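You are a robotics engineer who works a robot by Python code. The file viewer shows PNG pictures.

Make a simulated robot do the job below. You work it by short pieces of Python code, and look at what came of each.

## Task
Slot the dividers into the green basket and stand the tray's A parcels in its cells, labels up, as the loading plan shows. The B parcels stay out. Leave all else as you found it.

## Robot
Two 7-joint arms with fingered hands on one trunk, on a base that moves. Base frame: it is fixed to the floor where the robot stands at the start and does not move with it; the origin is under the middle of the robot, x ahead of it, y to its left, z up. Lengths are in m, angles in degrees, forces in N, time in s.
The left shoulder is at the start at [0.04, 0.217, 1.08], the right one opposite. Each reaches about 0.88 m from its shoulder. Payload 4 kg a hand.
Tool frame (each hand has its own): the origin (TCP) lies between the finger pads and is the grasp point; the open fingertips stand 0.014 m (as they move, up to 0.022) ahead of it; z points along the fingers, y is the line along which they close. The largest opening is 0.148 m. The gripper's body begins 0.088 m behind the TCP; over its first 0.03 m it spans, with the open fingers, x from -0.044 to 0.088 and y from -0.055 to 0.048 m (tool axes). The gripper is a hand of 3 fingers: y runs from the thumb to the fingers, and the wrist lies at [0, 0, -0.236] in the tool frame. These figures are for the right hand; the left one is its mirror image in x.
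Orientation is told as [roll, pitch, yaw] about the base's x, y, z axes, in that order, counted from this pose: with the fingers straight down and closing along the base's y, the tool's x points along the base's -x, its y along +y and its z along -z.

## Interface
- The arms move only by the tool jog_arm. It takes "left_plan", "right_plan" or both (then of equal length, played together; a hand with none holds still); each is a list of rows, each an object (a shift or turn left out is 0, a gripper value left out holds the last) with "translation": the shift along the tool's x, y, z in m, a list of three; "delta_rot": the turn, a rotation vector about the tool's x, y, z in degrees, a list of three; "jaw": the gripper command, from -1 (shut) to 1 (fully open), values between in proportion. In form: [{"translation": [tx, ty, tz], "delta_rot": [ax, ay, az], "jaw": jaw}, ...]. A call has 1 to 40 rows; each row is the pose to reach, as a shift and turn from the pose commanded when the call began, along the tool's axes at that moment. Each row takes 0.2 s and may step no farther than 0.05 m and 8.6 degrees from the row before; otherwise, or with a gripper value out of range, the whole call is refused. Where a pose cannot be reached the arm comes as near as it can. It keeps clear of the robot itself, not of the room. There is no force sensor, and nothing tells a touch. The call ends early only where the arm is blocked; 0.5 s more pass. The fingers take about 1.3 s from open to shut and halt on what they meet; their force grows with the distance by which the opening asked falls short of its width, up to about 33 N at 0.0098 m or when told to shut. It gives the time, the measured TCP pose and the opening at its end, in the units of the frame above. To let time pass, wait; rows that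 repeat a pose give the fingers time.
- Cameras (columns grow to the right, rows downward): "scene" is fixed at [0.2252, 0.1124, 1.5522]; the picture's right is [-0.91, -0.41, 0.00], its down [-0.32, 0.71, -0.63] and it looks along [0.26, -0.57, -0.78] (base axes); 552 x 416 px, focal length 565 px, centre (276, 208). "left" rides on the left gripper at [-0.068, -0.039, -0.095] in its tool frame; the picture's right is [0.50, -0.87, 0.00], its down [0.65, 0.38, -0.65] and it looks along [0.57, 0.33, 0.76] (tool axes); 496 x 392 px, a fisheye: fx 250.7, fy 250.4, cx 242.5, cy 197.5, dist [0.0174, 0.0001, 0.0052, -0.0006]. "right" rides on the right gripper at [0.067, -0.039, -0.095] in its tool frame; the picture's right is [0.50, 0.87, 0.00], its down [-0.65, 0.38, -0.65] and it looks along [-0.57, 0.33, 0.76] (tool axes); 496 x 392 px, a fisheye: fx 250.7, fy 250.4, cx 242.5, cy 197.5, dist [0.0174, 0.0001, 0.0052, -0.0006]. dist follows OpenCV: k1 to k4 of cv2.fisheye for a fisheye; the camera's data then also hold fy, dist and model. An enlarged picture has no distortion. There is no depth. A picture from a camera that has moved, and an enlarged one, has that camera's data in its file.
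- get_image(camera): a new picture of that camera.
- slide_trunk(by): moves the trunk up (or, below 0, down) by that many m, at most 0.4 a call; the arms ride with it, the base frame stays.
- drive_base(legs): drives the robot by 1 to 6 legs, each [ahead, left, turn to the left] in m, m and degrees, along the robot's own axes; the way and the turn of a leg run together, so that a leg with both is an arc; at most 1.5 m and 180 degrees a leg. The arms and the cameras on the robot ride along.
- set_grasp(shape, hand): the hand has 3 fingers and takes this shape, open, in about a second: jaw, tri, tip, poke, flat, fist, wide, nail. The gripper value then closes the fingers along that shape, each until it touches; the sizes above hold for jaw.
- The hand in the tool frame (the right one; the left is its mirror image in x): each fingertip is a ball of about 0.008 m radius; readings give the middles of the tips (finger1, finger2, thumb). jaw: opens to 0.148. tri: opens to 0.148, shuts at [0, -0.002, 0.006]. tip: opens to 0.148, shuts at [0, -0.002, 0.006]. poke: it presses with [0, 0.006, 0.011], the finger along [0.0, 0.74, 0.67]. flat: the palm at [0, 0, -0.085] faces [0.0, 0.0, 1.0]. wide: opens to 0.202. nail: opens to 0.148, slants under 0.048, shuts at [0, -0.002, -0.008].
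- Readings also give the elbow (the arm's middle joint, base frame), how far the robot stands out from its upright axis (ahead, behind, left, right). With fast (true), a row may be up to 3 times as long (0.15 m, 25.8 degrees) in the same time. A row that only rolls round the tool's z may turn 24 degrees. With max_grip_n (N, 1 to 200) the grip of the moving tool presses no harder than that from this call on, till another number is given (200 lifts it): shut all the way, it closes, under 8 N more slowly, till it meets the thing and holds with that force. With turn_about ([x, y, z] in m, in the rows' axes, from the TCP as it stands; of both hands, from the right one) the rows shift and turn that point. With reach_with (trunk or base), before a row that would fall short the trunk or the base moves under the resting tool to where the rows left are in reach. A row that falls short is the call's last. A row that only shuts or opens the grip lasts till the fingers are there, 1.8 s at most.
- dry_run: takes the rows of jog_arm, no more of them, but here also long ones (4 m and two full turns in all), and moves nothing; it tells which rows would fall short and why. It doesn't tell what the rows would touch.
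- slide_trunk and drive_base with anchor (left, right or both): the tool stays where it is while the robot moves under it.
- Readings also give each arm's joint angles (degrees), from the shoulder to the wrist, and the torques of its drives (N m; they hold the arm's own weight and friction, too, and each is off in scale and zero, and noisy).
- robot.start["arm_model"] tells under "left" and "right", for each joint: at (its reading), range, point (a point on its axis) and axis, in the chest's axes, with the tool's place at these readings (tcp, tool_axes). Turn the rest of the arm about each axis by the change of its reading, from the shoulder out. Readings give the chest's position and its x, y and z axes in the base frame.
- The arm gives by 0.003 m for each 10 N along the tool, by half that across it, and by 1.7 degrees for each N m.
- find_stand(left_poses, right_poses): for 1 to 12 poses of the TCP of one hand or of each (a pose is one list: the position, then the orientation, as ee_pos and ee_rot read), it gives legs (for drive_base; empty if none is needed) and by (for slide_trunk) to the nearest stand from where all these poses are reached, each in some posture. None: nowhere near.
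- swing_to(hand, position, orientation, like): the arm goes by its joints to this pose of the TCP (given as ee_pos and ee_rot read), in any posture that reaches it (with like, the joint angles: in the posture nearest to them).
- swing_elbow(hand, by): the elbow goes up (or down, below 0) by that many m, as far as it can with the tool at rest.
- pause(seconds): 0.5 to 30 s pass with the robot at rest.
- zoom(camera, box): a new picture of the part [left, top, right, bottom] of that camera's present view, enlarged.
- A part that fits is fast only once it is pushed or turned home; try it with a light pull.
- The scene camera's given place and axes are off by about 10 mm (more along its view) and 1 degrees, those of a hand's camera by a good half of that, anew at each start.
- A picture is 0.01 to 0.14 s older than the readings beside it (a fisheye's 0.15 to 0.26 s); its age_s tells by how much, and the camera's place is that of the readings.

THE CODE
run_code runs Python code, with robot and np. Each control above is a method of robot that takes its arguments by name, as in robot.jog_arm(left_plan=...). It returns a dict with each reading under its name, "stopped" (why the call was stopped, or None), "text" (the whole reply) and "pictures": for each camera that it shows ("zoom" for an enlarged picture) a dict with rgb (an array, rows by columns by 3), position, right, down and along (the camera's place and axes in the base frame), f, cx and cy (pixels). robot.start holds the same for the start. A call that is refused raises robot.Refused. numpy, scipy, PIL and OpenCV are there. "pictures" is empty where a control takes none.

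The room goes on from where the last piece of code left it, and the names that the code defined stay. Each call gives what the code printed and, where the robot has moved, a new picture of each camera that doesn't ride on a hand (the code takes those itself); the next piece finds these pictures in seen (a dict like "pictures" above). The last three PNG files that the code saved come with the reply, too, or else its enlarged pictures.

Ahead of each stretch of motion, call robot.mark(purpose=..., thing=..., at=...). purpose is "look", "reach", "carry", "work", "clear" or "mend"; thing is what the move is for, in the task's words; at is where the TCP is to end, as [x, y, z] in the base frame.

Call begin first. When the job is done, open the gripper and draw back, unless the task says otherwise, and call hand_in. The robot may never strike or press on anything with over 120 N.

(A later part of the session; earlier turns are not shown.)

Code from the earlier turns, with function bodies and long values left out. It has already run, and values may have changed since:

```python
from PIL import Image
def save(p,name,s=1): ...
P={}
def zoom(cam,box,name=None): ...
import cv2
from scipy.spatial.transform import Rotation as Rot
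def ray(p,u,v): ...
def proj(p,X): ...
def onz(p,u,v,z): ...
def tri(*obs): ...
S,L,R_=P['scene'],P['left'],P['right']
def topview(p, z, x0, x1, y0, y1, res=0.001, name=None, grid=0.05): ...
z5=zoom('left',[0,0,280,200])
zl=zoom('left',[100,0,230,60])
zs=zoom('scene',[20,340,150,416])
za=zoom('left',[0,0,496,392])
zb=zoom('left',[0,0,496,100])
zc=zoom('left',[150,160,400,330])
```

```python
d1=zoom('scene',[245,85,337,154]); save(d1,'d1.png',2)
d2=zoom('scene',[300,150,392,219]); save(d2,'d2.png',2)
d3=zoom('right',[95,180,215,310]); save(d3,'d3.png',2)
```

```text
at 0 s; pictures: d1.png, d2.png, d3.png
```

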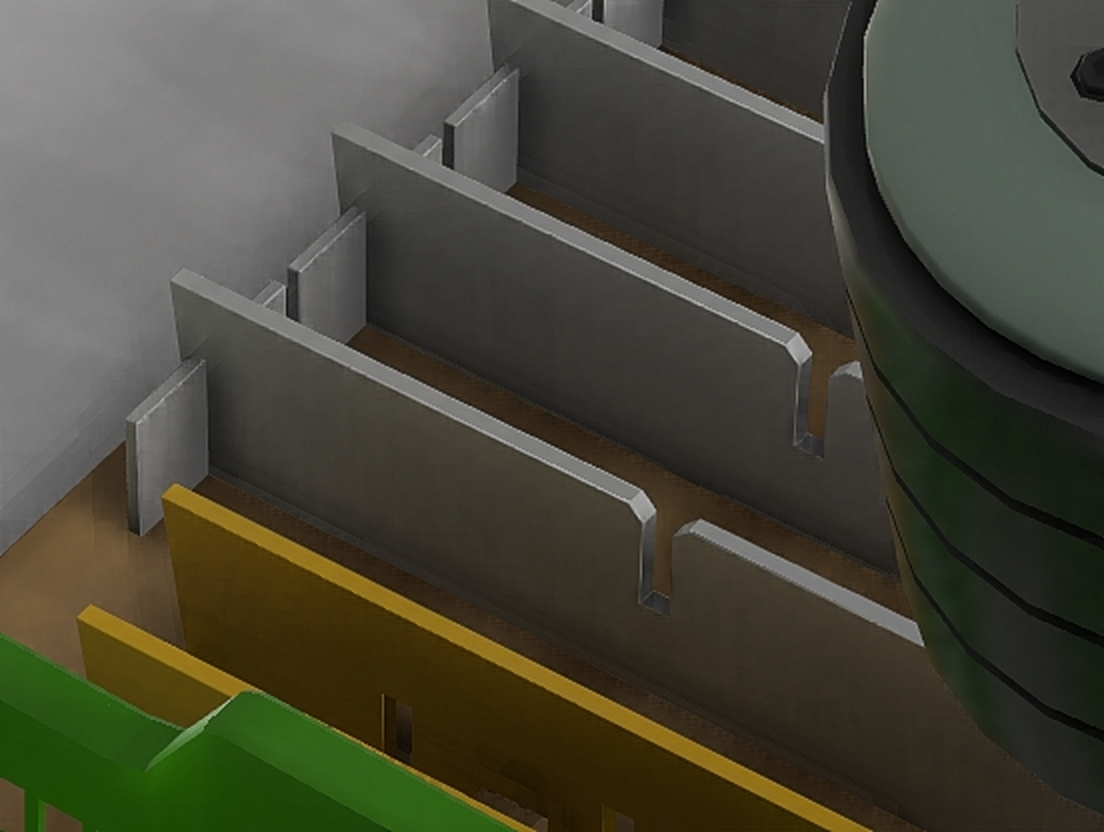

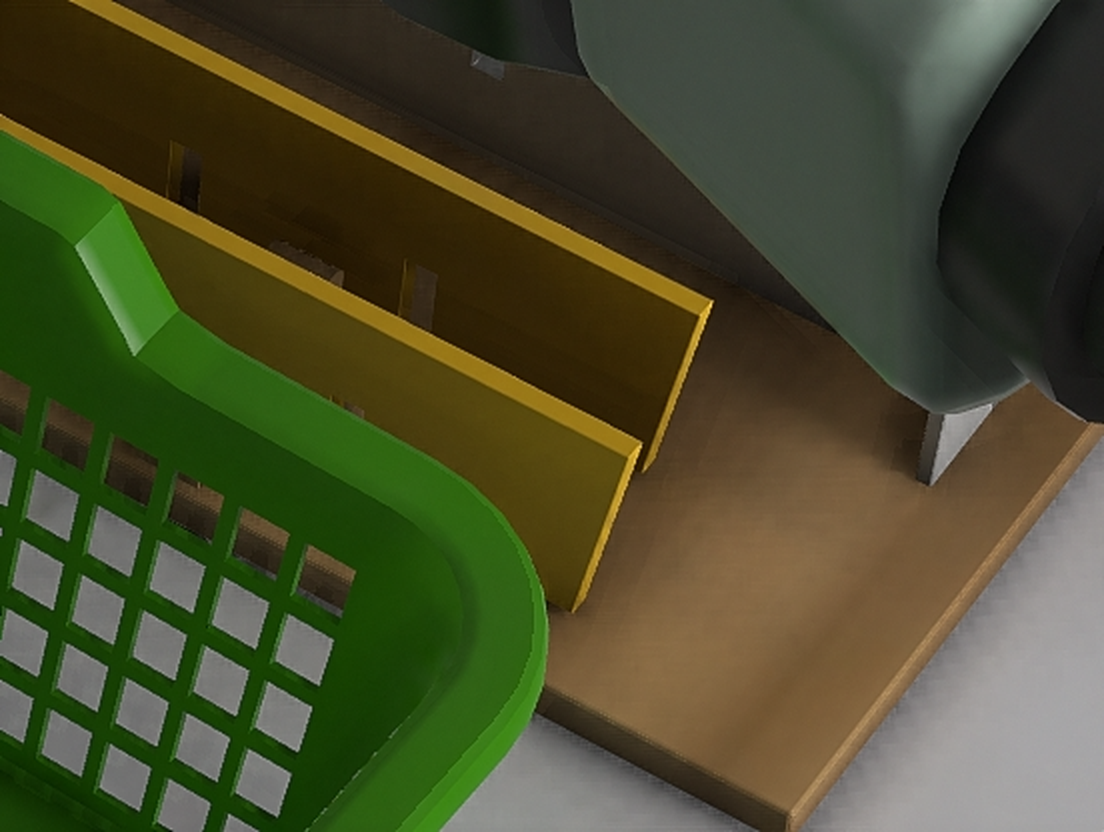

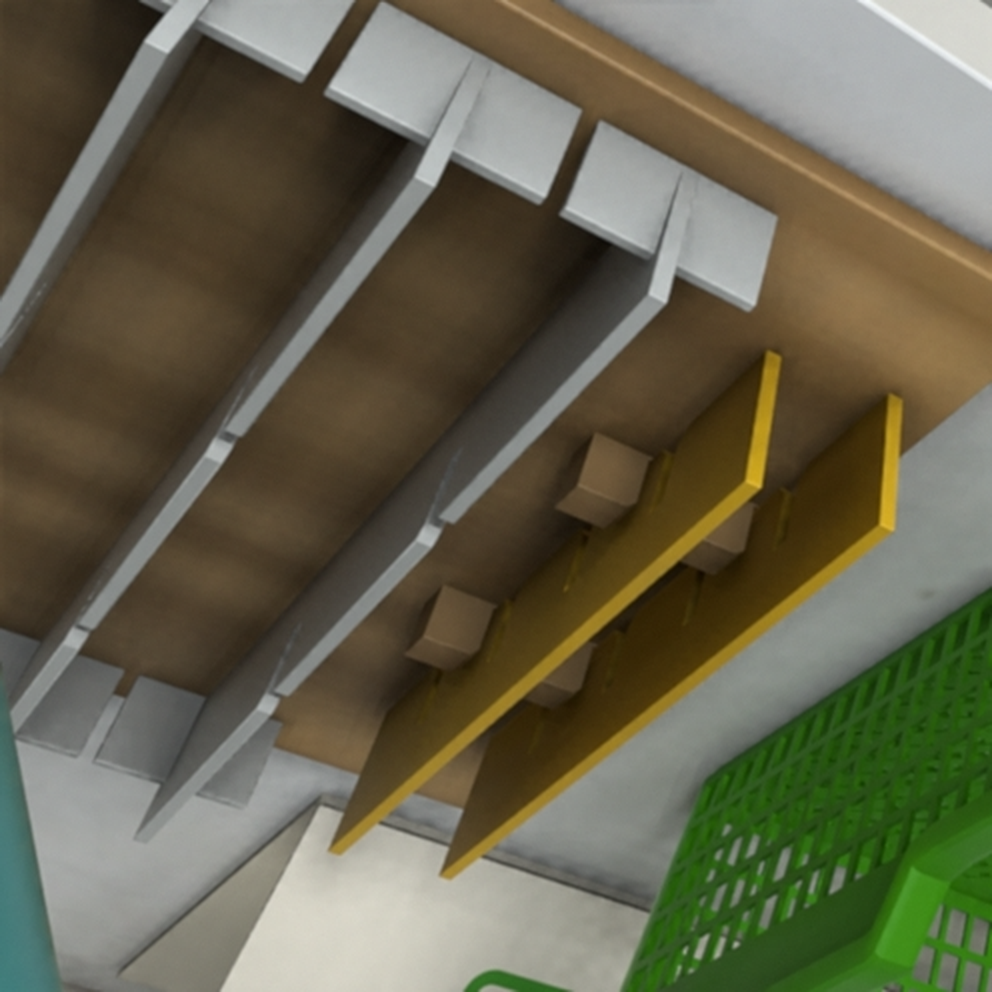

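```python
TH=np.radians(-12.3)
U=np.array([np.cos(TH),np.sin(TH),0]);V=np.array([-np.sin(TH),np.cos(TH),0])
def uvz(X): X=np.array(X); return np.array([X@U,X@V,X[2]])
def xyz(u,v,z): return u*U+v*V+np.array([0,0,z])
def h(p,u,v,s=2): return (p,(u+0.5)/s-0.5,(v+0.5)/s-0.5)
C={'g1 far top':(h(d1,171,279),h(d3,148,842)),
'g1 slot far':(h(d1,630,497),h(d3,272,713)),
'g1 slot near':(h(d1,693,532),h(d3,288,697)),
'g1 farwing top':(h(d1,137,424),h(d3,247,803)),
'g1 nearwing bot':(h(d2,932,486),h(d3,777,216)),
'g2 far top':(h(d1,331,133),h(d3,14,738)),
'y2 near top':(h(d2,706,313),h(d3,761,489)),
'y2 near bot':(h(d2,648,472),h(d3,781,357)),
'y2 far top':(h(d1,163,496),h(d3,340,855)),
'y1 near top':(h(d2,632,457),h(d3,894,531)),
'y1 near bot':(h(d2,572,611),h(d3,902,400)),
'y1 far top':(h(d1,78,618),h(d3,451,879))}
for k,o in C.items():
    X,e=tri(*o); print(k,X,uvz(X),e)
# trunk silhouette
for uv in [(346,135),(372,165),(455,300)]:
    o,d=ray(R_,*uv); n=np.array([-d[1],d[0]]);n/=np.linalg.norm(n); t=-(o[:2]@d[:2])/(d[:2]@d[:2]); print('trunk',o[:2]@n,o+d*t)
for uv in [(245,190),(248,240),(345,160),(385,240)]:
    o,d=ray(L,*uv); n=np.array([-d[1],d[0]]);n/=np.linalg.norm(n); t=-(o[:2]@d[:2])/(d[:2]@d[:2]); print('trunkL',o[:2]@n,o+d*t)
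b1=zoom('scene',[190,115,290,190]); save(b1,'b1.png',2)
b2=zoom('scene',[170,280,270,355]); save(b2,'b2.png',2)
b3=zoom('right',[150,240,360,370]); save(b3,'b3.png',2)
```

```text
g1 far top [ 0.6091 -0.6504  0.8103] [ 0.7336 -0.5057  0.8103] [0.0041, 0.0041]
g1 slot far [ 0.5196 -0.6336  0.8106] [ 0.6427 -0.5084  0.8106] [0.0039, 0.0039]
g1 slot near [ 0.5078 -0.6311  0.8108] [ 0.6305 -0.5085  0.8108] [0.0031, 0.0031]
g1 farwing top [ 0.6061 -0.631   0.7958] [ 0.7267 -0.4874  0.7958] [0.004, 0.004]
g1 nearwing bot [ 0.3356 -0.5794  0.7717] [ 0.4514 -0.4946  0.7717] [0.0017, 0.0017]
g2 far top [ 0.601  -0.6956  0.8008] [ 0.7354 -0.5516  0.8008] [0.0108, 0.0108]
y2 near top [ 0.3707 -0.562   0.8117] [ 0.482  -0.4702  0.8117] [0.002, 0.002]
y2 near bot [ 0.3756 -0.5629  0.773 ] [ 0.4869 -0.4699  0.773 ] [0.0019, 0.0019]
y2 far top [ 0.5876 -0.603   0.8111] [ 0.7026 -0.464   0.8111] [0.0034, 0.0034]
y1 near top [ 0.3715 -0.5319  0.8109] [ 0.4763 -0.4406  0.8109] [0.0017, 0.0017]
y1 near bot [ 0.3768 -0.5328  0.7722] [ 0.4817 -0.4403  0.7722] [0.0019, 0.0019]
y1 far top [ 0.5878 -0.5728  0.8108] [ 0.6963 -0.4344  0.8108] [0.0033, 0.0033]
trunk -0.2567233263139448 [ 0.2478 -0.0669  0.1572]
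trunk -0.2430675195557382 [ 0.2361 -0.0578  0.3785]
trunk -0.22913318938583785 [ 0.2238 -0.0492  0.8704]
trunkL -0.2097072303176461 [0.1019 0.1833 0.3384]
trunkL -0.20268530276559524 [0.0963 0.1784 0.5617]
trunkL 0.17897023419733765 [ 0.0286 -0.1767  0.3127]
trunkL 0.17468639908196723 [ 0.0266 -0.1727  0.67  ]
at 0 s; pictures: b1.png, b2.png, b3.png
```

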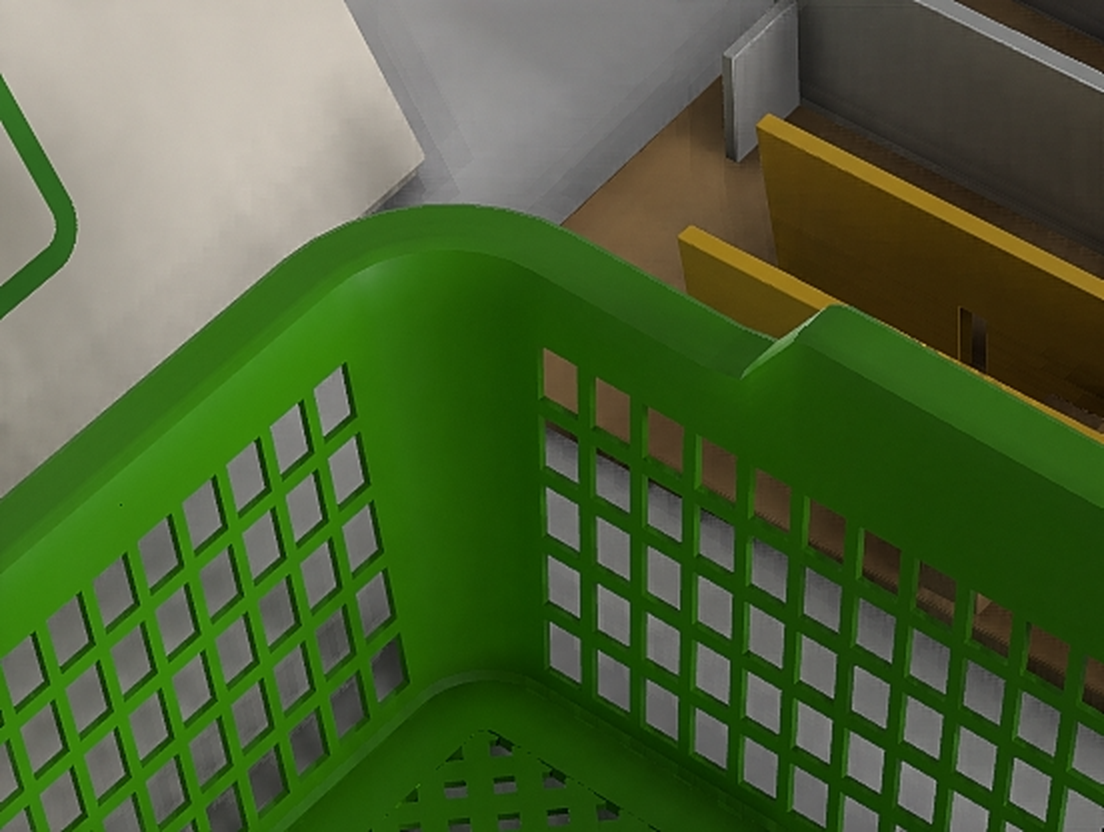

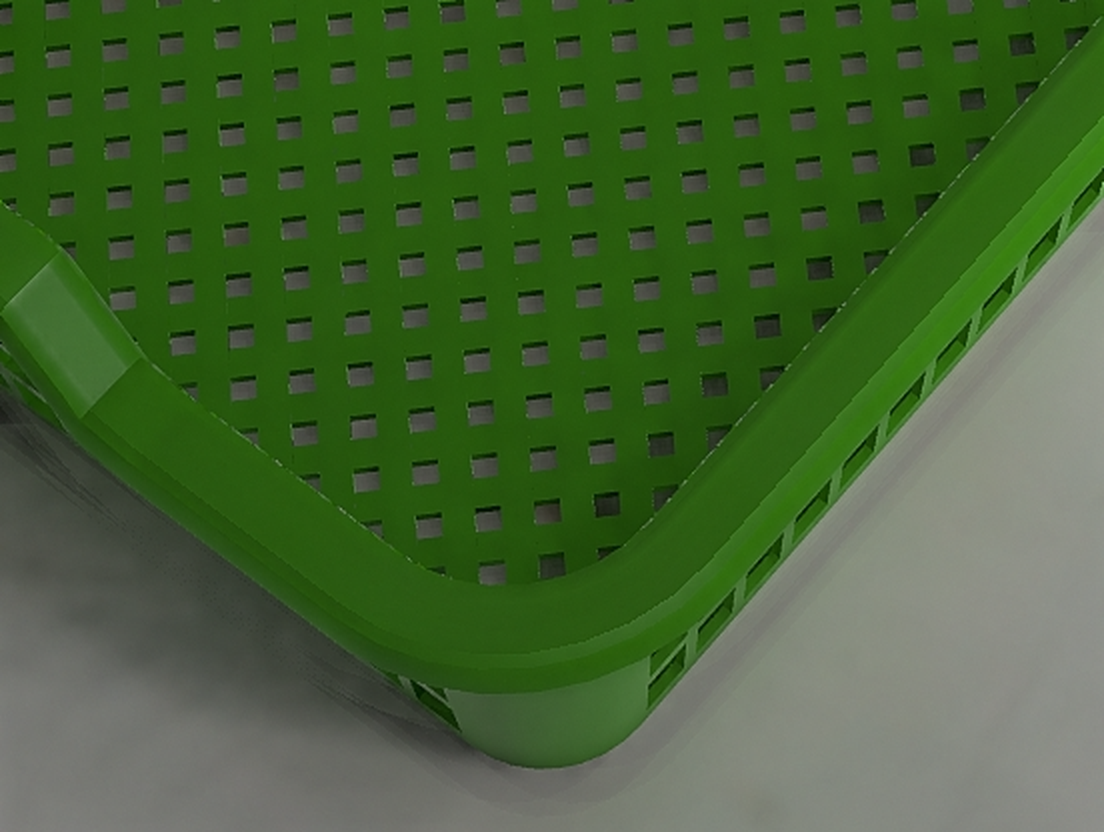

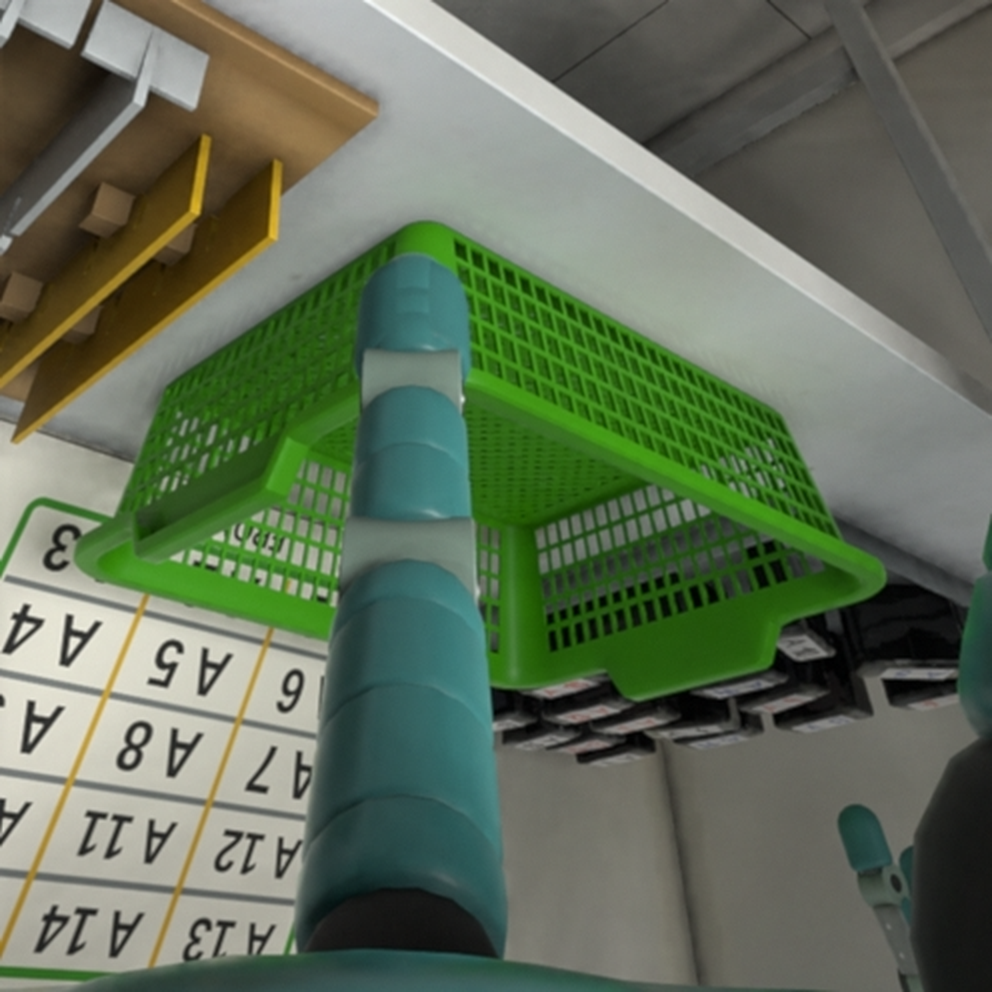

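```python
from scipy.spatial.transform import Slerp
from scipy.interpolate import CubicSpline, PchipInterpolator
R0=np.diag([-1.,1,-1])
def Rm(rpy): return Rot.from_euler('xyz',rpy,degrees=True).as_matrix()@R0
def rpy(Rw): return Rot.from_matrix(Rw@R0.T).as_euler('xyz',degrees=True)
ST=dict(robot.start)
def upd(r):
    for k,v in r.items():
        if k not in('pictures','text'): ST[k]=v
    return r
def pose(hd): return np.array(ST[hd+'_ee_pos'],float),Rm(ST[hd+'_ee_rot'])
def show(*hs):
    for hd in hs or ('left','right'):
        print(hd,'xyz',ST[hd+'_ee_pos'],'uvz',uvz(ST[hd+'_ee_pos']),'rot',ST[hd+'_ee_rot'],'w',ST[hd+'_gripper_width'],'q',ST[hd+'_joint angles'],'elbow',uvz(ST[hd+'_elbow']))
    print('t',ST['clock'],'stopped',ST['stopped'],'base',ST['robot x, y, heading'],'chest',ST['chest position'])
def jw(w): return float(np.clip(2*w/0.148-1,-1,1))
def path(hd,wps,n=None,vmax=0.045,wmax=8.0,blend=0.03,vend=None,start=None):
    """wps: list of (pos, R, jaw or None). Polyline with rounded corners, eased at both ends."""
    p0,Ra=start if start is not None else pose(hd)
    j0=JAW[hd]
    Ps=[p0];Rs=[Ra];Js=[j0]
    for w in wps:
        Ps.append(np.array(w[0],float));Rs.append(w[1] if w[1] is not None else Rs[-1]);Js.append(w[2] if len(w)>2 and w[2] is not None else Js[-1])
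    Ps=np.array(Ps);Js=np.array(Js);RR=Rot.from_matrix(np.array(Rs))
    seg=[]
    for i in range(len(Ps)-1):
        a=np.degrees((RR[i].inv()*RR[i+1]).magnitude())
        v=wps[i][3] if len(wps[i])>3 else vmax
        seg.append(max(np.linalg.norm(Ps[i+1]-Ps[i])/v,a/wmax,1e-3))
    T=np.r_[0,np.cumsum(seg)]; tot=T[-1]
    def at(t):
        t=np.clip(t,0,tot)
        return np.stack([np.interp(t,T,Ps[:,k]) for k in range(3)],-1)
    sl=Slerp(T,RR)
    N=n or int(np.ceil(tot+1.0))
    # ease: trapezoid speed profile
    s=np.linspace(0,1,2001); ramp=min(0.45,1.0/N); vel=np.minimum(1,np.minimum(s,1-s)/ramp+1e-6); cs=np.r_[0,np.cumsum((vel[1:]+vel[:-1])/2)]; cs/=cs[-1]
    ts=np.interp(np.arange(1,N+1)/N,s,cs)*tot
    rows=[]
    for t in ts:
        w=min(0.5,t,tot-t) if blend else 0
        p=at(t+np.linspace(-w,w,9)).mean(0)
        Rr=sl(np.clip(t,0,tot)).as_matrix()
        rows.append({'translation':(Ra.T@(p-p0)).tolist(),'delta_rot':np.degrees(Rot.from_matrix(Ra.T@Rr).as_rotvec()).tolist(),'jaw':float(np.interp(t,T,Js))})
    return rows
JAW={'left':1.0,'right':1.0}
def go(left=None,right=None,dry=False,**kw):
    pk={k:kw.pop(k) for k in ('vmax','wmax','n','blend') if k in kw}
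    pl={}
    for hd,w in(('left',left),('right',right)):
        if w: pl[hd]=path(hd,w,**pk)
    N=max(len(v) for v in pl.values())
    for hd,w in(('left',left),('right',right)):
        if w and len(pl[hd])<N: pl[hd]=path(hd,w,**{**pk,'n':N})
    args={hd+'_plan':v for hd,v in pl.items()}
    if dry: 
        r=robot.dry_run(**args); print(r['text']); return r
    r=upd(robot.jog_arm(**args,**kw))
    for hd in pl: JAW[hd]=pl[hd][-1]['jaw']
    if r['stopped']: print('STOPPED',r['text'])
    return r
def ps(u,v,z,yaw,roll=0,pitch=0): return list(map(float,xyz(u,v,z)))+[roll,pitch,yaw]
rp=[ps(0.59,-0.51,0.80,-11),ps(0.59,-0.66,0.80,-11),ps(0.59,-0.66,0.93,-11),ps(0.66,-0.21,0.79,78),ps(0.53,-0.21,0.79,78),ps(0.6,-0.16,0.79,-12)]
print(robot.find_stand(right_poses=rp)['text'])
rp=[ps(0.59,-0.51,0.80,-11),ps(0.59,-0.66,0.80,-11),ps(0.59,-0.66,0.93,-11),ps(0.66,-0.21,0.79,-102),ps(0.53,-0.21,0.79,-102),ps(0.6,-0.16,0.79,-12)]
print(robot.find_stand(right_poses=rp)['text'])
zt=zoom('right',[235,320,375,392]); save(zt,'zt.png',2)
```

```text
legs: [[0.075, -0.15, 0.0]]
by: 0.0
legs: [[0.075, -0.15, 0.0]]
by: 0.0
at 0 s; pictures: scene, zt.png
```

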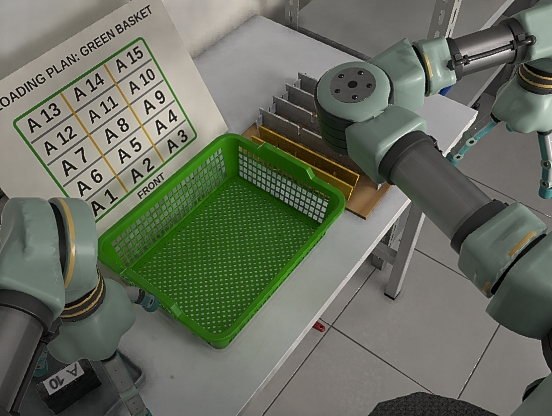

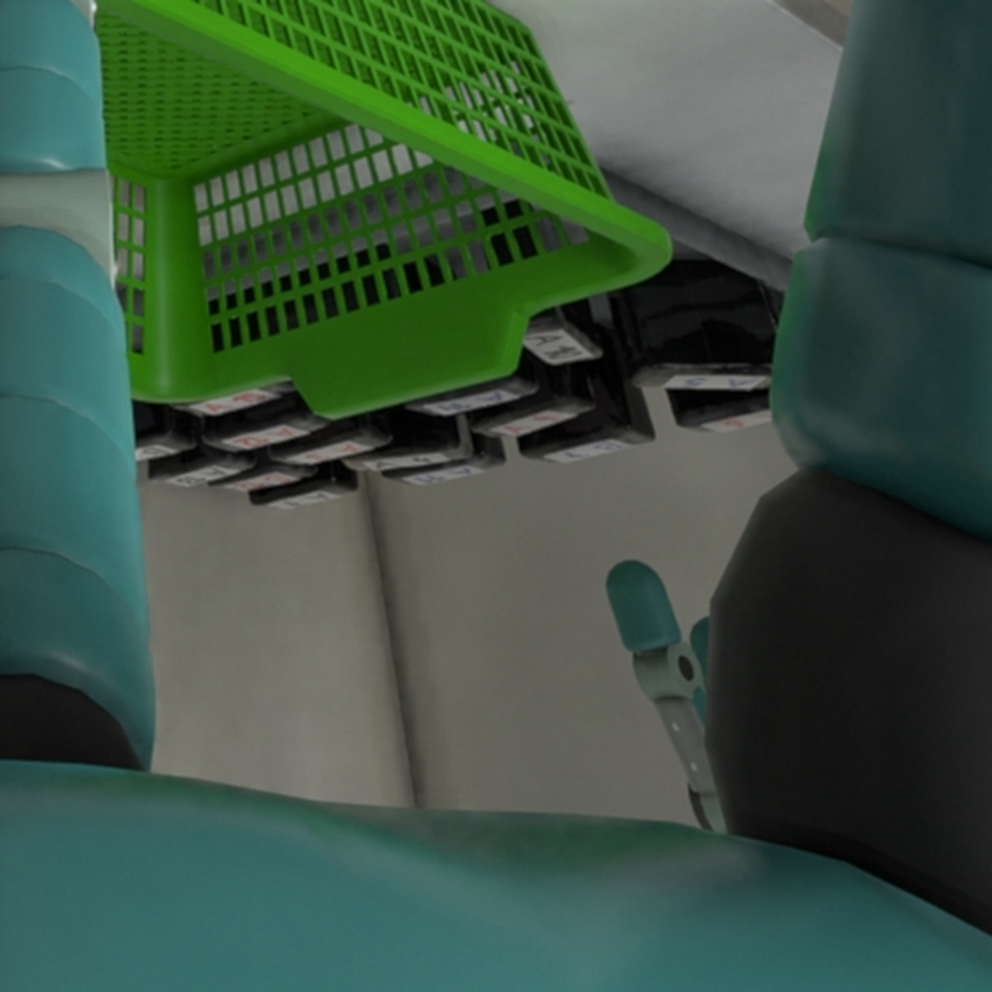

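```python
robot.mark(purpose='reach',thing='grey divider',at=list(map(float,xyz(0.59,-0.51,0.80))))
r=upd(robot.drive_base(legs=[[0.108,-0.134,-12.0]],anchor='left'))
print(r['text']); show()
for c in ['scene','left','right']:
    p=robot.get_image(camera=c)['pictures'][c]; P[c+'1']=p
    print(c,p['position'],p['along'])
    save(p,c+'.png',2)
```

```text
clock: 4.2
left_ee_pos: [0.5188, -0.0472, 0.9254]
left_ee_rot: [-0.1, -0.1, -0.5]
left_gripper_width: 0.1479
left_shape: jaw
left_fingertips: [[-0.0706, 0.0411, 0.006], [0.072, 0.0413, 0.0067], [-0.0002, -0.0817, 0.0059]]
left_joint angles: [106.3, 44.7, -93.8, 124.6, -111.6, 109.0, -33.8]
left_joint torques: [11.73, -1.92, 4.38, -2.35, -0.11, 0.24, -0.05]
left_elbow: [0.4922, 0.2326, 1.1561]
right_ee_pos: [0.129, -0.7529, 0.9134]
right_ee_rot: [0.1, 0.1, -12.3]
right_gripper_width: 0.148
right_shape: jaw
right_fingertips: [[0.0717, 0.041, 0.0053], [-0.0714, 0.0413, 0.0063], [0.0004, -0.0817, 0.0059]]
right_joint angles: [90.2, 25.4, 76.2, 116.6, 37.9, 128.1, -98.4]
right_joint torques: [10.86, -0.18, -6.67, -1.0, 0.15, 0.13, 0.01]
right_elbow: [0.3558, -0.611, 1.0906]
trunk travel left (down, up): [-0.25, 0.256]
robot x, y, heading: [0.0931, -0.1436, -12.2]
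stands out: [0.496, 0.276, 0.517, 0.679]
chest position: [0.0958, -0.1461, 1.0806]
chest axes: [[0.9772, -0.2122, -0.0036], [0.2122, 0.9772, 0.0006], [0.0034, -0.0014, 1.0]]
left xyz [0.5188, -0.0472, 0.9254] uvz [0.5169 0.0644 0.9254] rot [-0.1, -0.1, -0.5] w 0.1479 q [106.3, 44.7, -93.8, 124.6, -111.6, 109.0, -33.8] elbow [0.4314 0.3321 1.1561]
right xyz [0.129, -0.7529, 0.9134] uvz [ 0.2864 -0.7081  0.9134] rot [0.1, 0.1, -12.3] w 0.148 q [90.2, 25.4, 76.2, 116.6, 37.9, 128.1, -98.4] elbow [ 0.4778 -0.5212  1.0906]
t 4.2 stopped None base [0.0931, -0.1436, -12.2] chest [0.0958, -0.1461, 1.0806]
scene [0.2252 0.1124 1.5522] [ 0.2618 -0.5747 -0.7753]
left [ 0.5861 -0.0879  1.0196] [-0.5598  0.3301 -0.7601]
right [ 0.0542 -0.7761  1.0083] [ 0.6203  0.1998 -0.7585]
at 4 s; pictures: scene, scene.png, left.png, right.png
```

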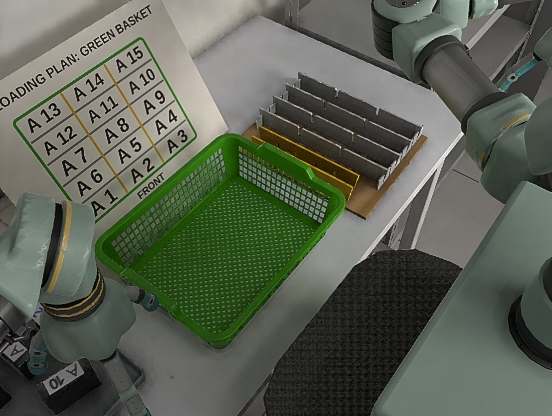

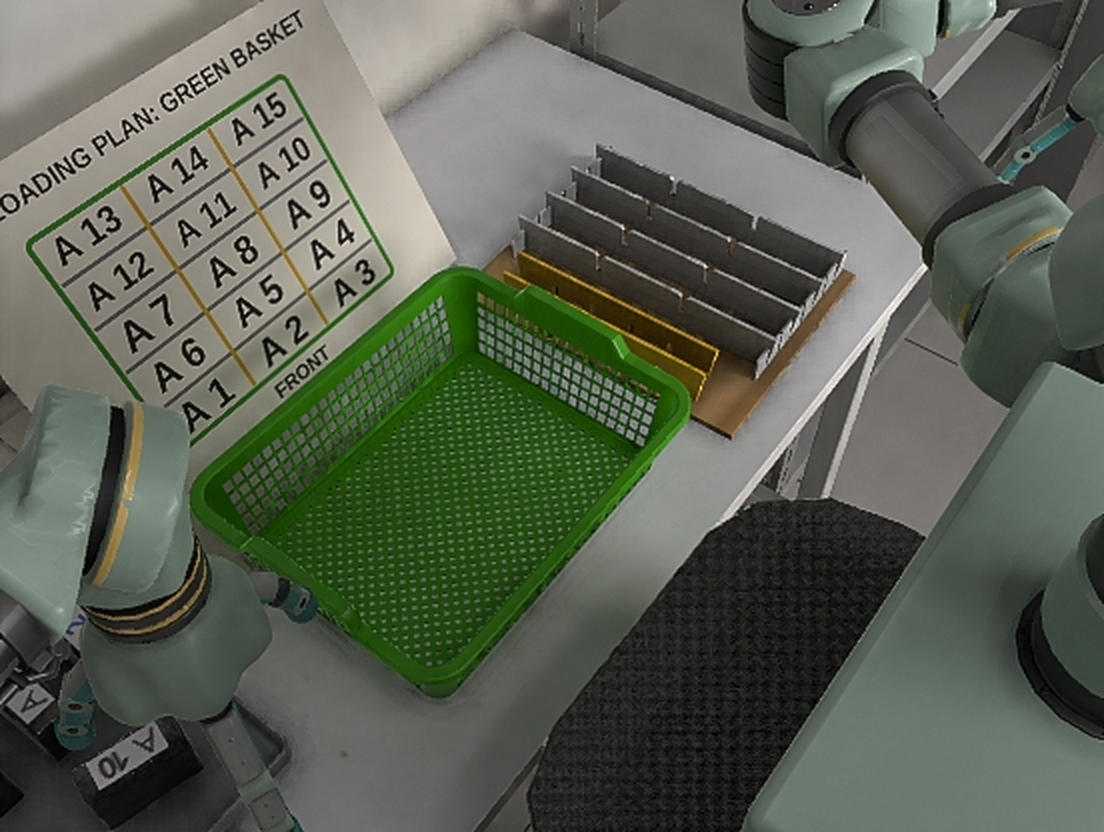

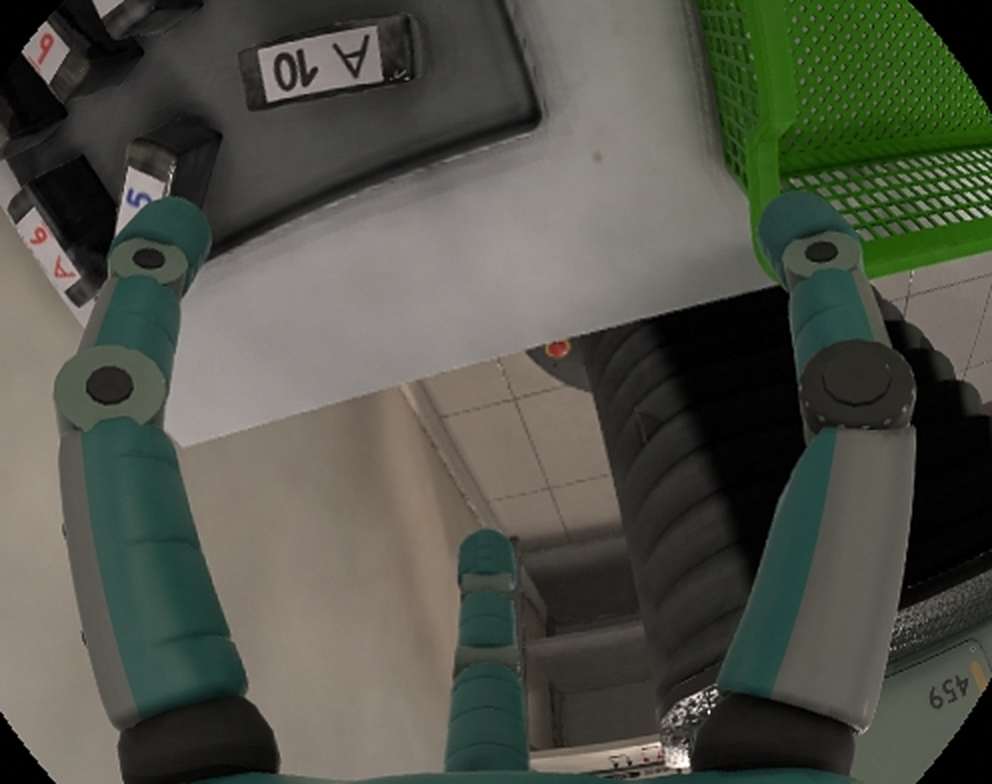

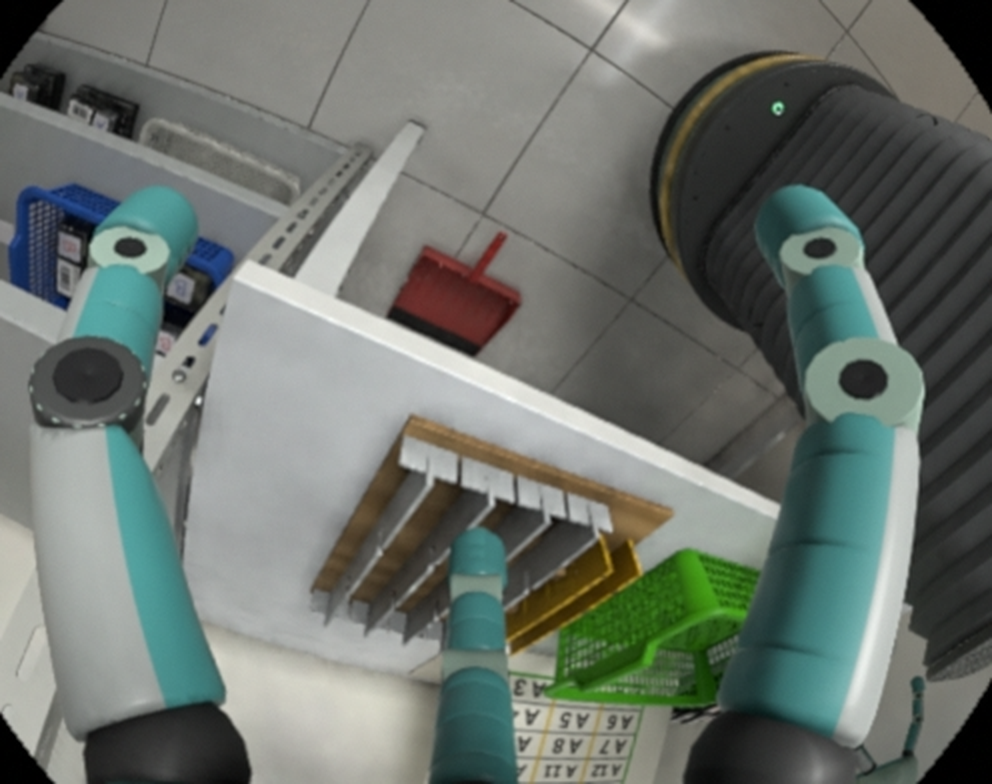

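```python
import time
def mosaic(x0,y0,x1,y1,s=6):
    # high-res pinhole picture of the scene camera over the box
    W,H=int((x1-x0)*s),int((y1-y0)*s)
    out=np.zeros((H,W,3),np.uint8)
    tw,th=552/s,416/s
    m={k:S[k] for k in('position','right','down','along')}
    m['f']=S['f']*s; m['cx']=(S['cx']-x0)*s; m['cy']=(S['cy']-y0)*s
    nx=int(np.ceil((x1-x0)/(tw-4))); ny=int(np.ceil((y1-y0)/(th-4)))
    for i in range(nx):
        for j in range(ny):
            a=int(min(max(x0-1+i*(tw-4),0),552-tw)); b=int(min(max(y0-1+j*(th-4),0),416-th))
            z=zoom('scene',[a,b,int(round(a+tw)),int(b+th)])
            k=m['f']/z['f']
            M=np.array([[k,0,m['cx']-k*z['cx']],[0,k,m['cy']-k*z['cy']]])
            w=cv2.warpAffine(z['rgb'].astype(np.uint8),M,(W,H),flags=cv2.INTER_CUBIC)
            mk=cv2.warpAffine(np.pad(np.ones((412,548),np.uint8),2),M,(W,H),flags=cv2.INTER_NEAREST)>0
            out[mk]=w[mk]
    m['rgb']=out
    return m
t=time.time()
M1=mosaic(245,65,435,225); print(time.time()-t); save(M1,'m1.png')
e1=zoom('right',[145,200,345,335]); save(e1,'e1.png',2)
ZS=zoom('scene',[276,208,368,277]); print(ZS['f'],ZS['cx'],ZS['cy'])
```

```text
8.20951795578003
3388.5 0.0 1.0
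at 4 s; pictures: m1.png, e1.png
```

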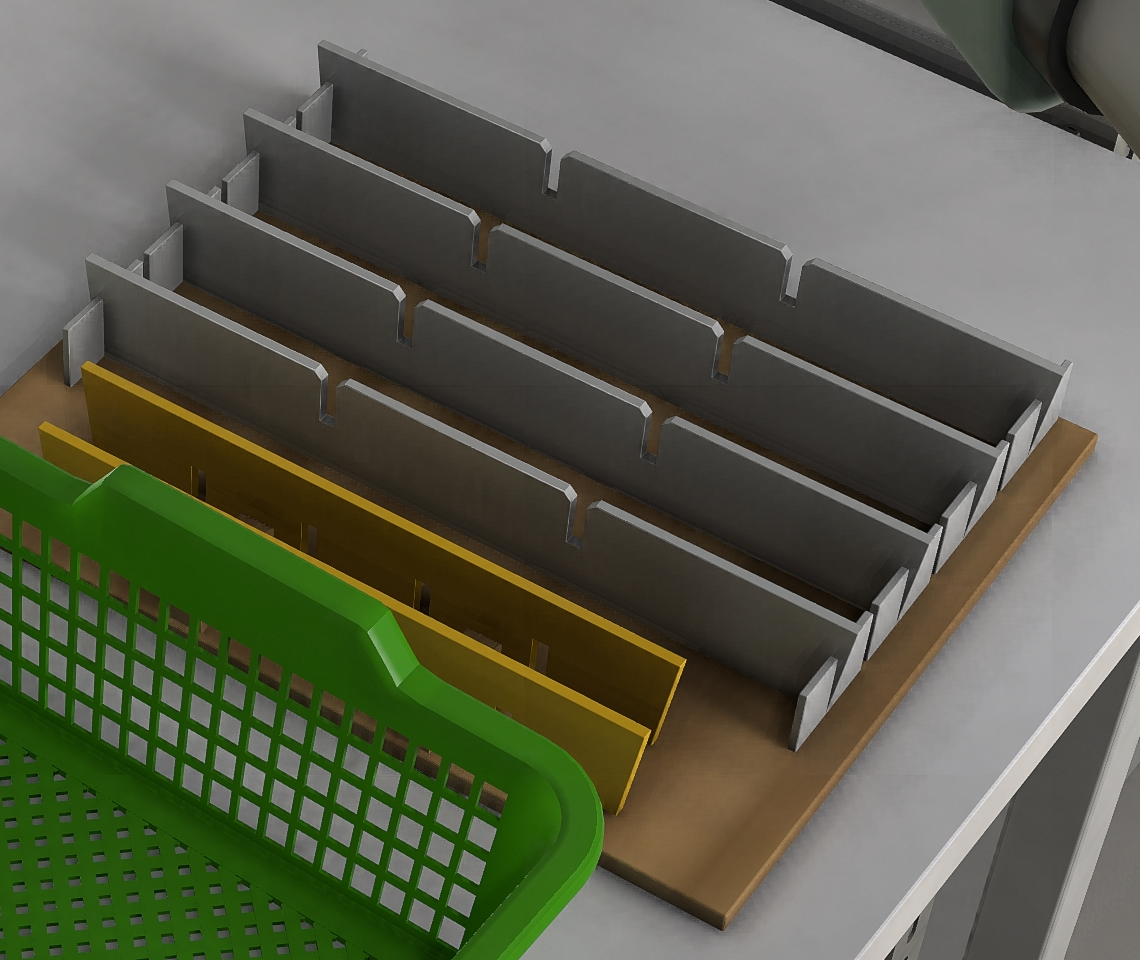

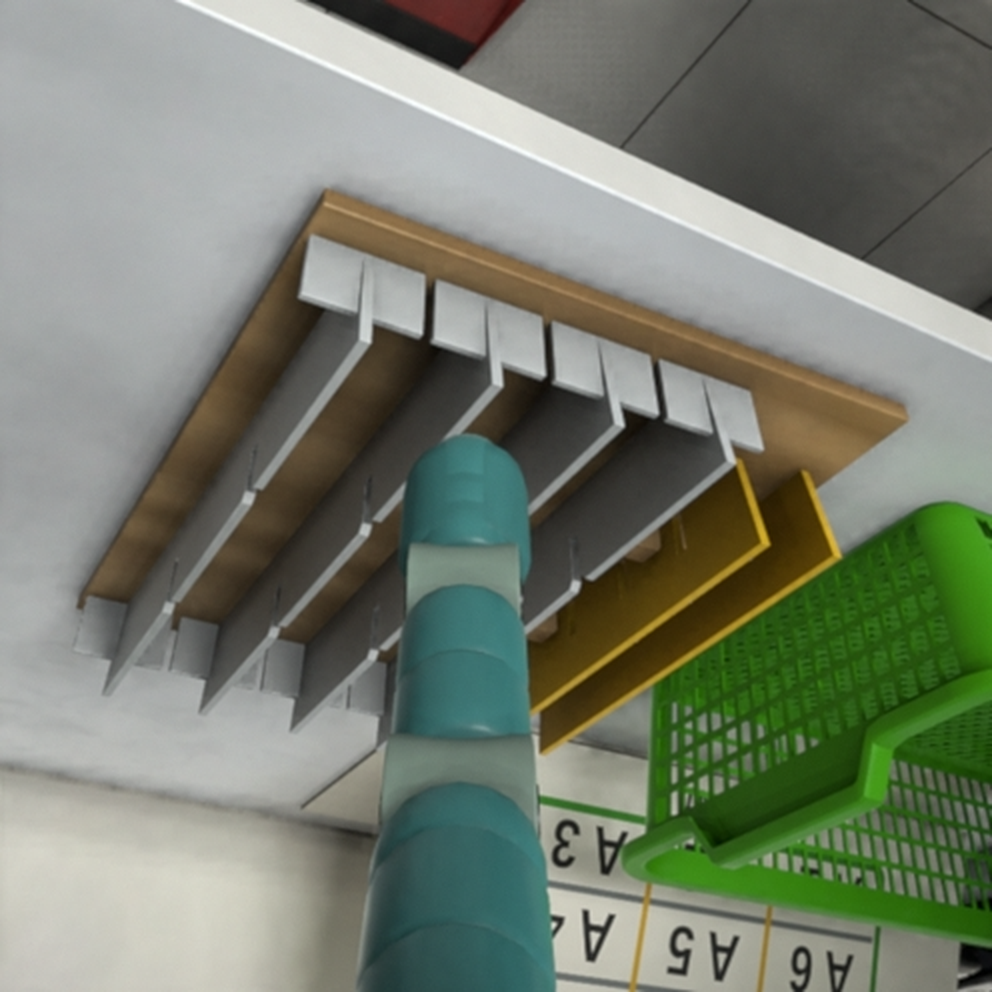

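```python
def crop(p,box,s=3,name=None,marks=None,gain=1.0):
    x0,y0,x1,y1=box
    im=np.clip(p['rgb'][y0:y1,x0:x1].astype(float)*gain,0,255).astype(np.uint8)
    im=cv2.resize(im,None,fx=s,fy=s,interpolation=cv2.INTER_CUBIC)
    q={k:v for k,v in p.items() if k!='rgb'}
    q['f']=p['f']*s;q['cx']=(p['cx']-x0)*s;q['cy']=(p['cy']-y0)*s
    if 'fy' in p:q['fy']=p['fy']*s
    q['rgb']=im
    if name: Image.fromarray(im).save(name)
    return q
def onplane(p,u,v,X0,n):
    o,d=ray(p,u,v); return o+d*((X0-o)@n)/(d@n)
zt_=0.811
G={'g1':[(86,260),(315,369),(346,386),(564,491),(598,508),(856,634)],
   'g2':[(166,187),(393,291),(424,306),(639,406),(672,423),(927,544)],
   'g3':[(244,114),(467,213),(498,229),(711,324),(744,341),(996,456)],
   'g4':[(318,44),(539,141),(570,156),(780,248),(813,264),(1062,375)],
   'y2':[(81,368),(682,666)],'y1':[(39,429),(646,738)]}
for k,pts in G.items():
    X=np.array([onz(M1,*q,zt_) for q in pts]); d=X[0]-X[-1]; Ln=np.linalg.norm(d); d/=Ln
    print(k,'len',round(Ln,4),'ang',round(np.degrees(np.arctan2(d[1],d[0])),2),'mid',uvz((X[0]+X[-1])/2),'along',(X-X[-1])@d)
X=np.array([onz(M1,*q,zt_) for q in G['y2']]); d=X[0]-X[1]; d/=np.linalg.norm(d); n=np.array([-d[1],d[0],0])
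for q in [(191,465),(205,472),(302,521),(316,528),(416,579),(431,586),(533,639),(548,646),(653,745)]:
    Y=onplane(M1,*q,X[0],n); print('y2 slot',round((Y-X[1])@d,4),round(Y[2],4))
X=np.array([onz(M1,*q,zt_) for q in G['g1']]); d=X[0]-X[-1]; d/=np.linalg.norm(d); n=np.array([-d[1],d[0],0])
for q in [(319,417),(333,424),(566,541),(580,548),(104,356),(103,301),(833,704)]:
    Y=onplane(M1,*q,X[0],n); print('g1',round((Y-X[-1])@d,4),round(Y[2],4))
crop(M1,(700,560,1000,800),4,'c1.png');crop(M1,(20,200,320,440),4,'c2.png');
```

```text
g1 len 0.2871 ang -11.34 mid [ 0.5928 -0.5119  0.811 ] along [0.2871 0.1962 0.1837 0.1025 0.0901 0.    ]
g2 len 0.2869 ang -11.25 mid [ 0.594  -0.5575  0.811 ] along [0.2869 0.196  0.1838 0.1028 0.0903 0.    ]
g3 len 0.2872 ang -11.26 mid [ 0.5956 -0.6043  0.811 ] along [0.2872 0.1969 0.1841 0.103  0.0903 0.    ]
g4 len 0.2884 ang -11.5 mid [ 0.597  -0.6504  0.811 ] along [0.2884 0.1973 0.1845 0.1034 0.0906 0.    ]
y2 len 0.2216 ang -11.07 mid [ 0.5948 -0.4699  0.811 ] along [0.2216 0.    ]
y1 len 0.2214 ang -11.18 mid [ 0.5883 -0.4396  0.811 ] along [0.2214 0.    ]
y2 slot 0.1784 0.7925
y2 slot 0.1729 0.7925
y2 slot 0.1355 0.7923
y2 slot 0.1301 0.7923
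y2 slot 0.0927 0.792
y2 slot 0.0871 0.7922
y2 slot 0.05 0.7914
y2 slot 0.0446 0.7916
y2 slot 0.0051 0.772
g1 0.1933 0.7923
g1 0.1879 0.7922
g1 0.0994 0.7912
g1 0.0943 0.7911
g1 0.2806 0.7721
g1 0.2804 0.7966
g1 0.0023 0.7782
at 4 s; pictures: c1.png, c2.png
```

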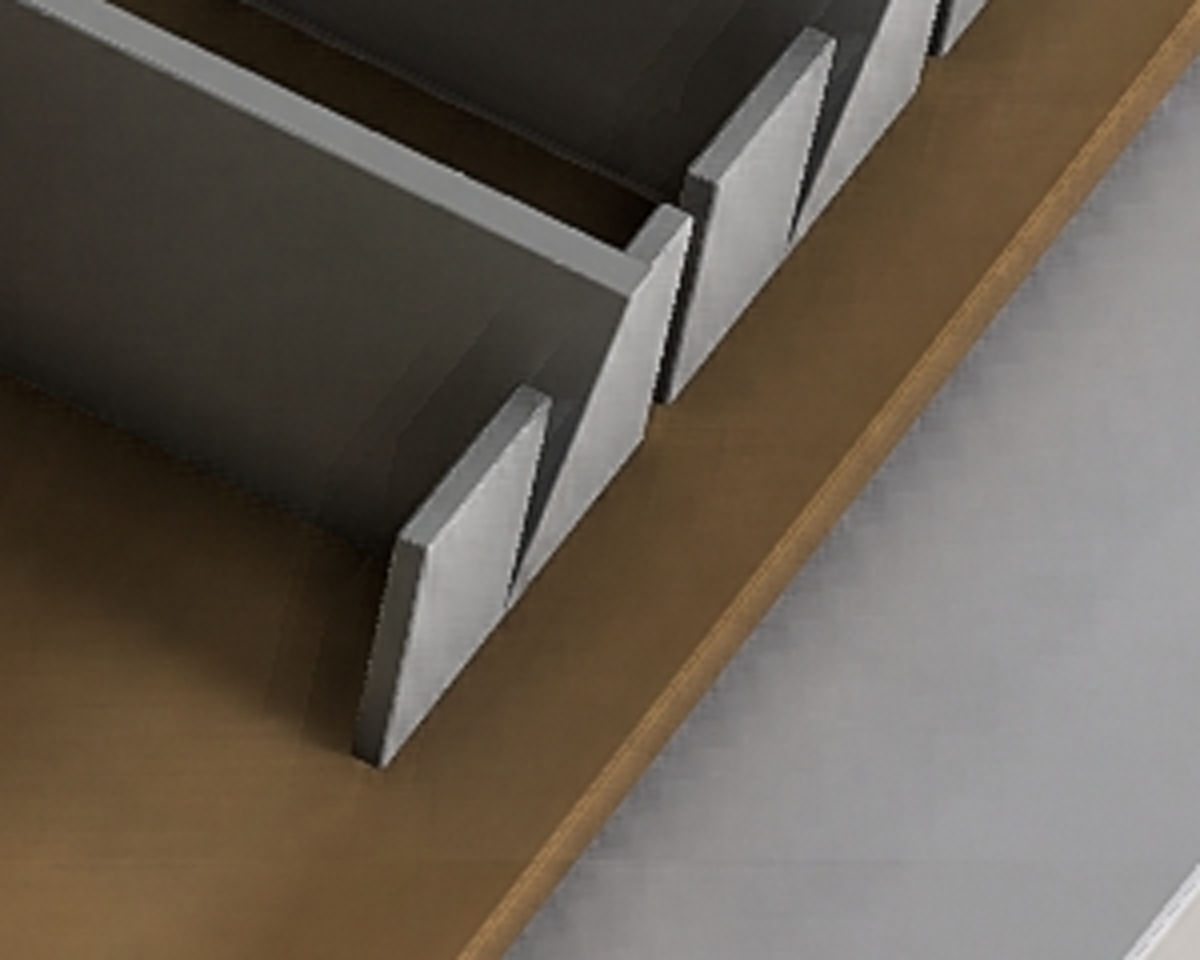

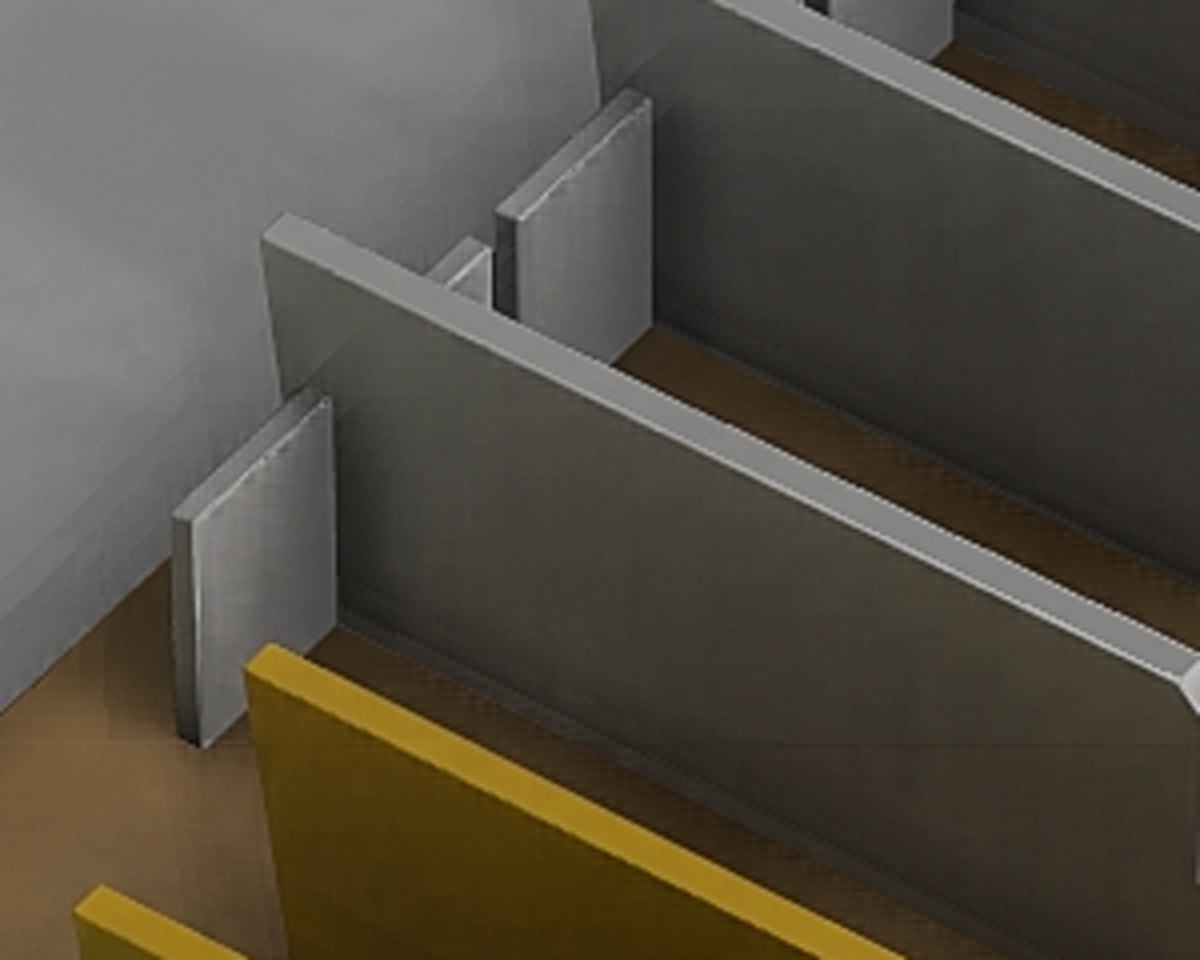

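```python
def Ry(yaw,roll=0,pitch=0): return Rm([roll,pitch,yaw])
go(right=[(xyz(0.593,-0.510,0.865),Ry(-11.3),jw(0.04))],dry=True)
robot.mark(purpose='reach',thing='grey divider',at=list(map(float,xyz(0.593,-0.510,0.803))))
go(right=[(xyz(0.593,-0.510,0.865),Ry(-11.3),jw(0.04))]); show('right'); print(ST['right_fingertips'])
def grab(c,name=None,s=2):
    r=robot.get_image(camera=c); p=r['pictures'][c]
    if name: save(p,name,s)
    return p
R2=grab('right','right.png')
f1=zoom('right',[0,0,496,392]); save(f1,'f1.png',2)
M2=mosaic(235,35,425,225); save(M2,'m2.png')
```

```text
every row is in reach
right fingertips at the last pose, as now bent (base frame): [[0.409, -0.57, 0.86], [0.548, -0.598, 0.86], [0.454, -0.704, 0.86]]
right xyz [0.4696, -0.625, 0.8671] uvz [ 0.592  -0.5106  0.8671] rot [-0.2, 0.0, -11.3] w 0.039 q [75.8, -16.2, 65.3, 101.5, 41.0, 147.1, -50.5] elbow [ 0.5129 -0.26    1.0012]
t 7.7 stopped None base [0.093, -0.1435, -12.1] chest [0.0992, -0.1439, 1.0773]
[[0.0233, 0.014, 0.0065], [-0.0239, 0.0144, 0.0057], [0.0002, -0.0278, 0.0057]]
at 8 s; pictures: scene, right.png, f1.png, m2.png
```

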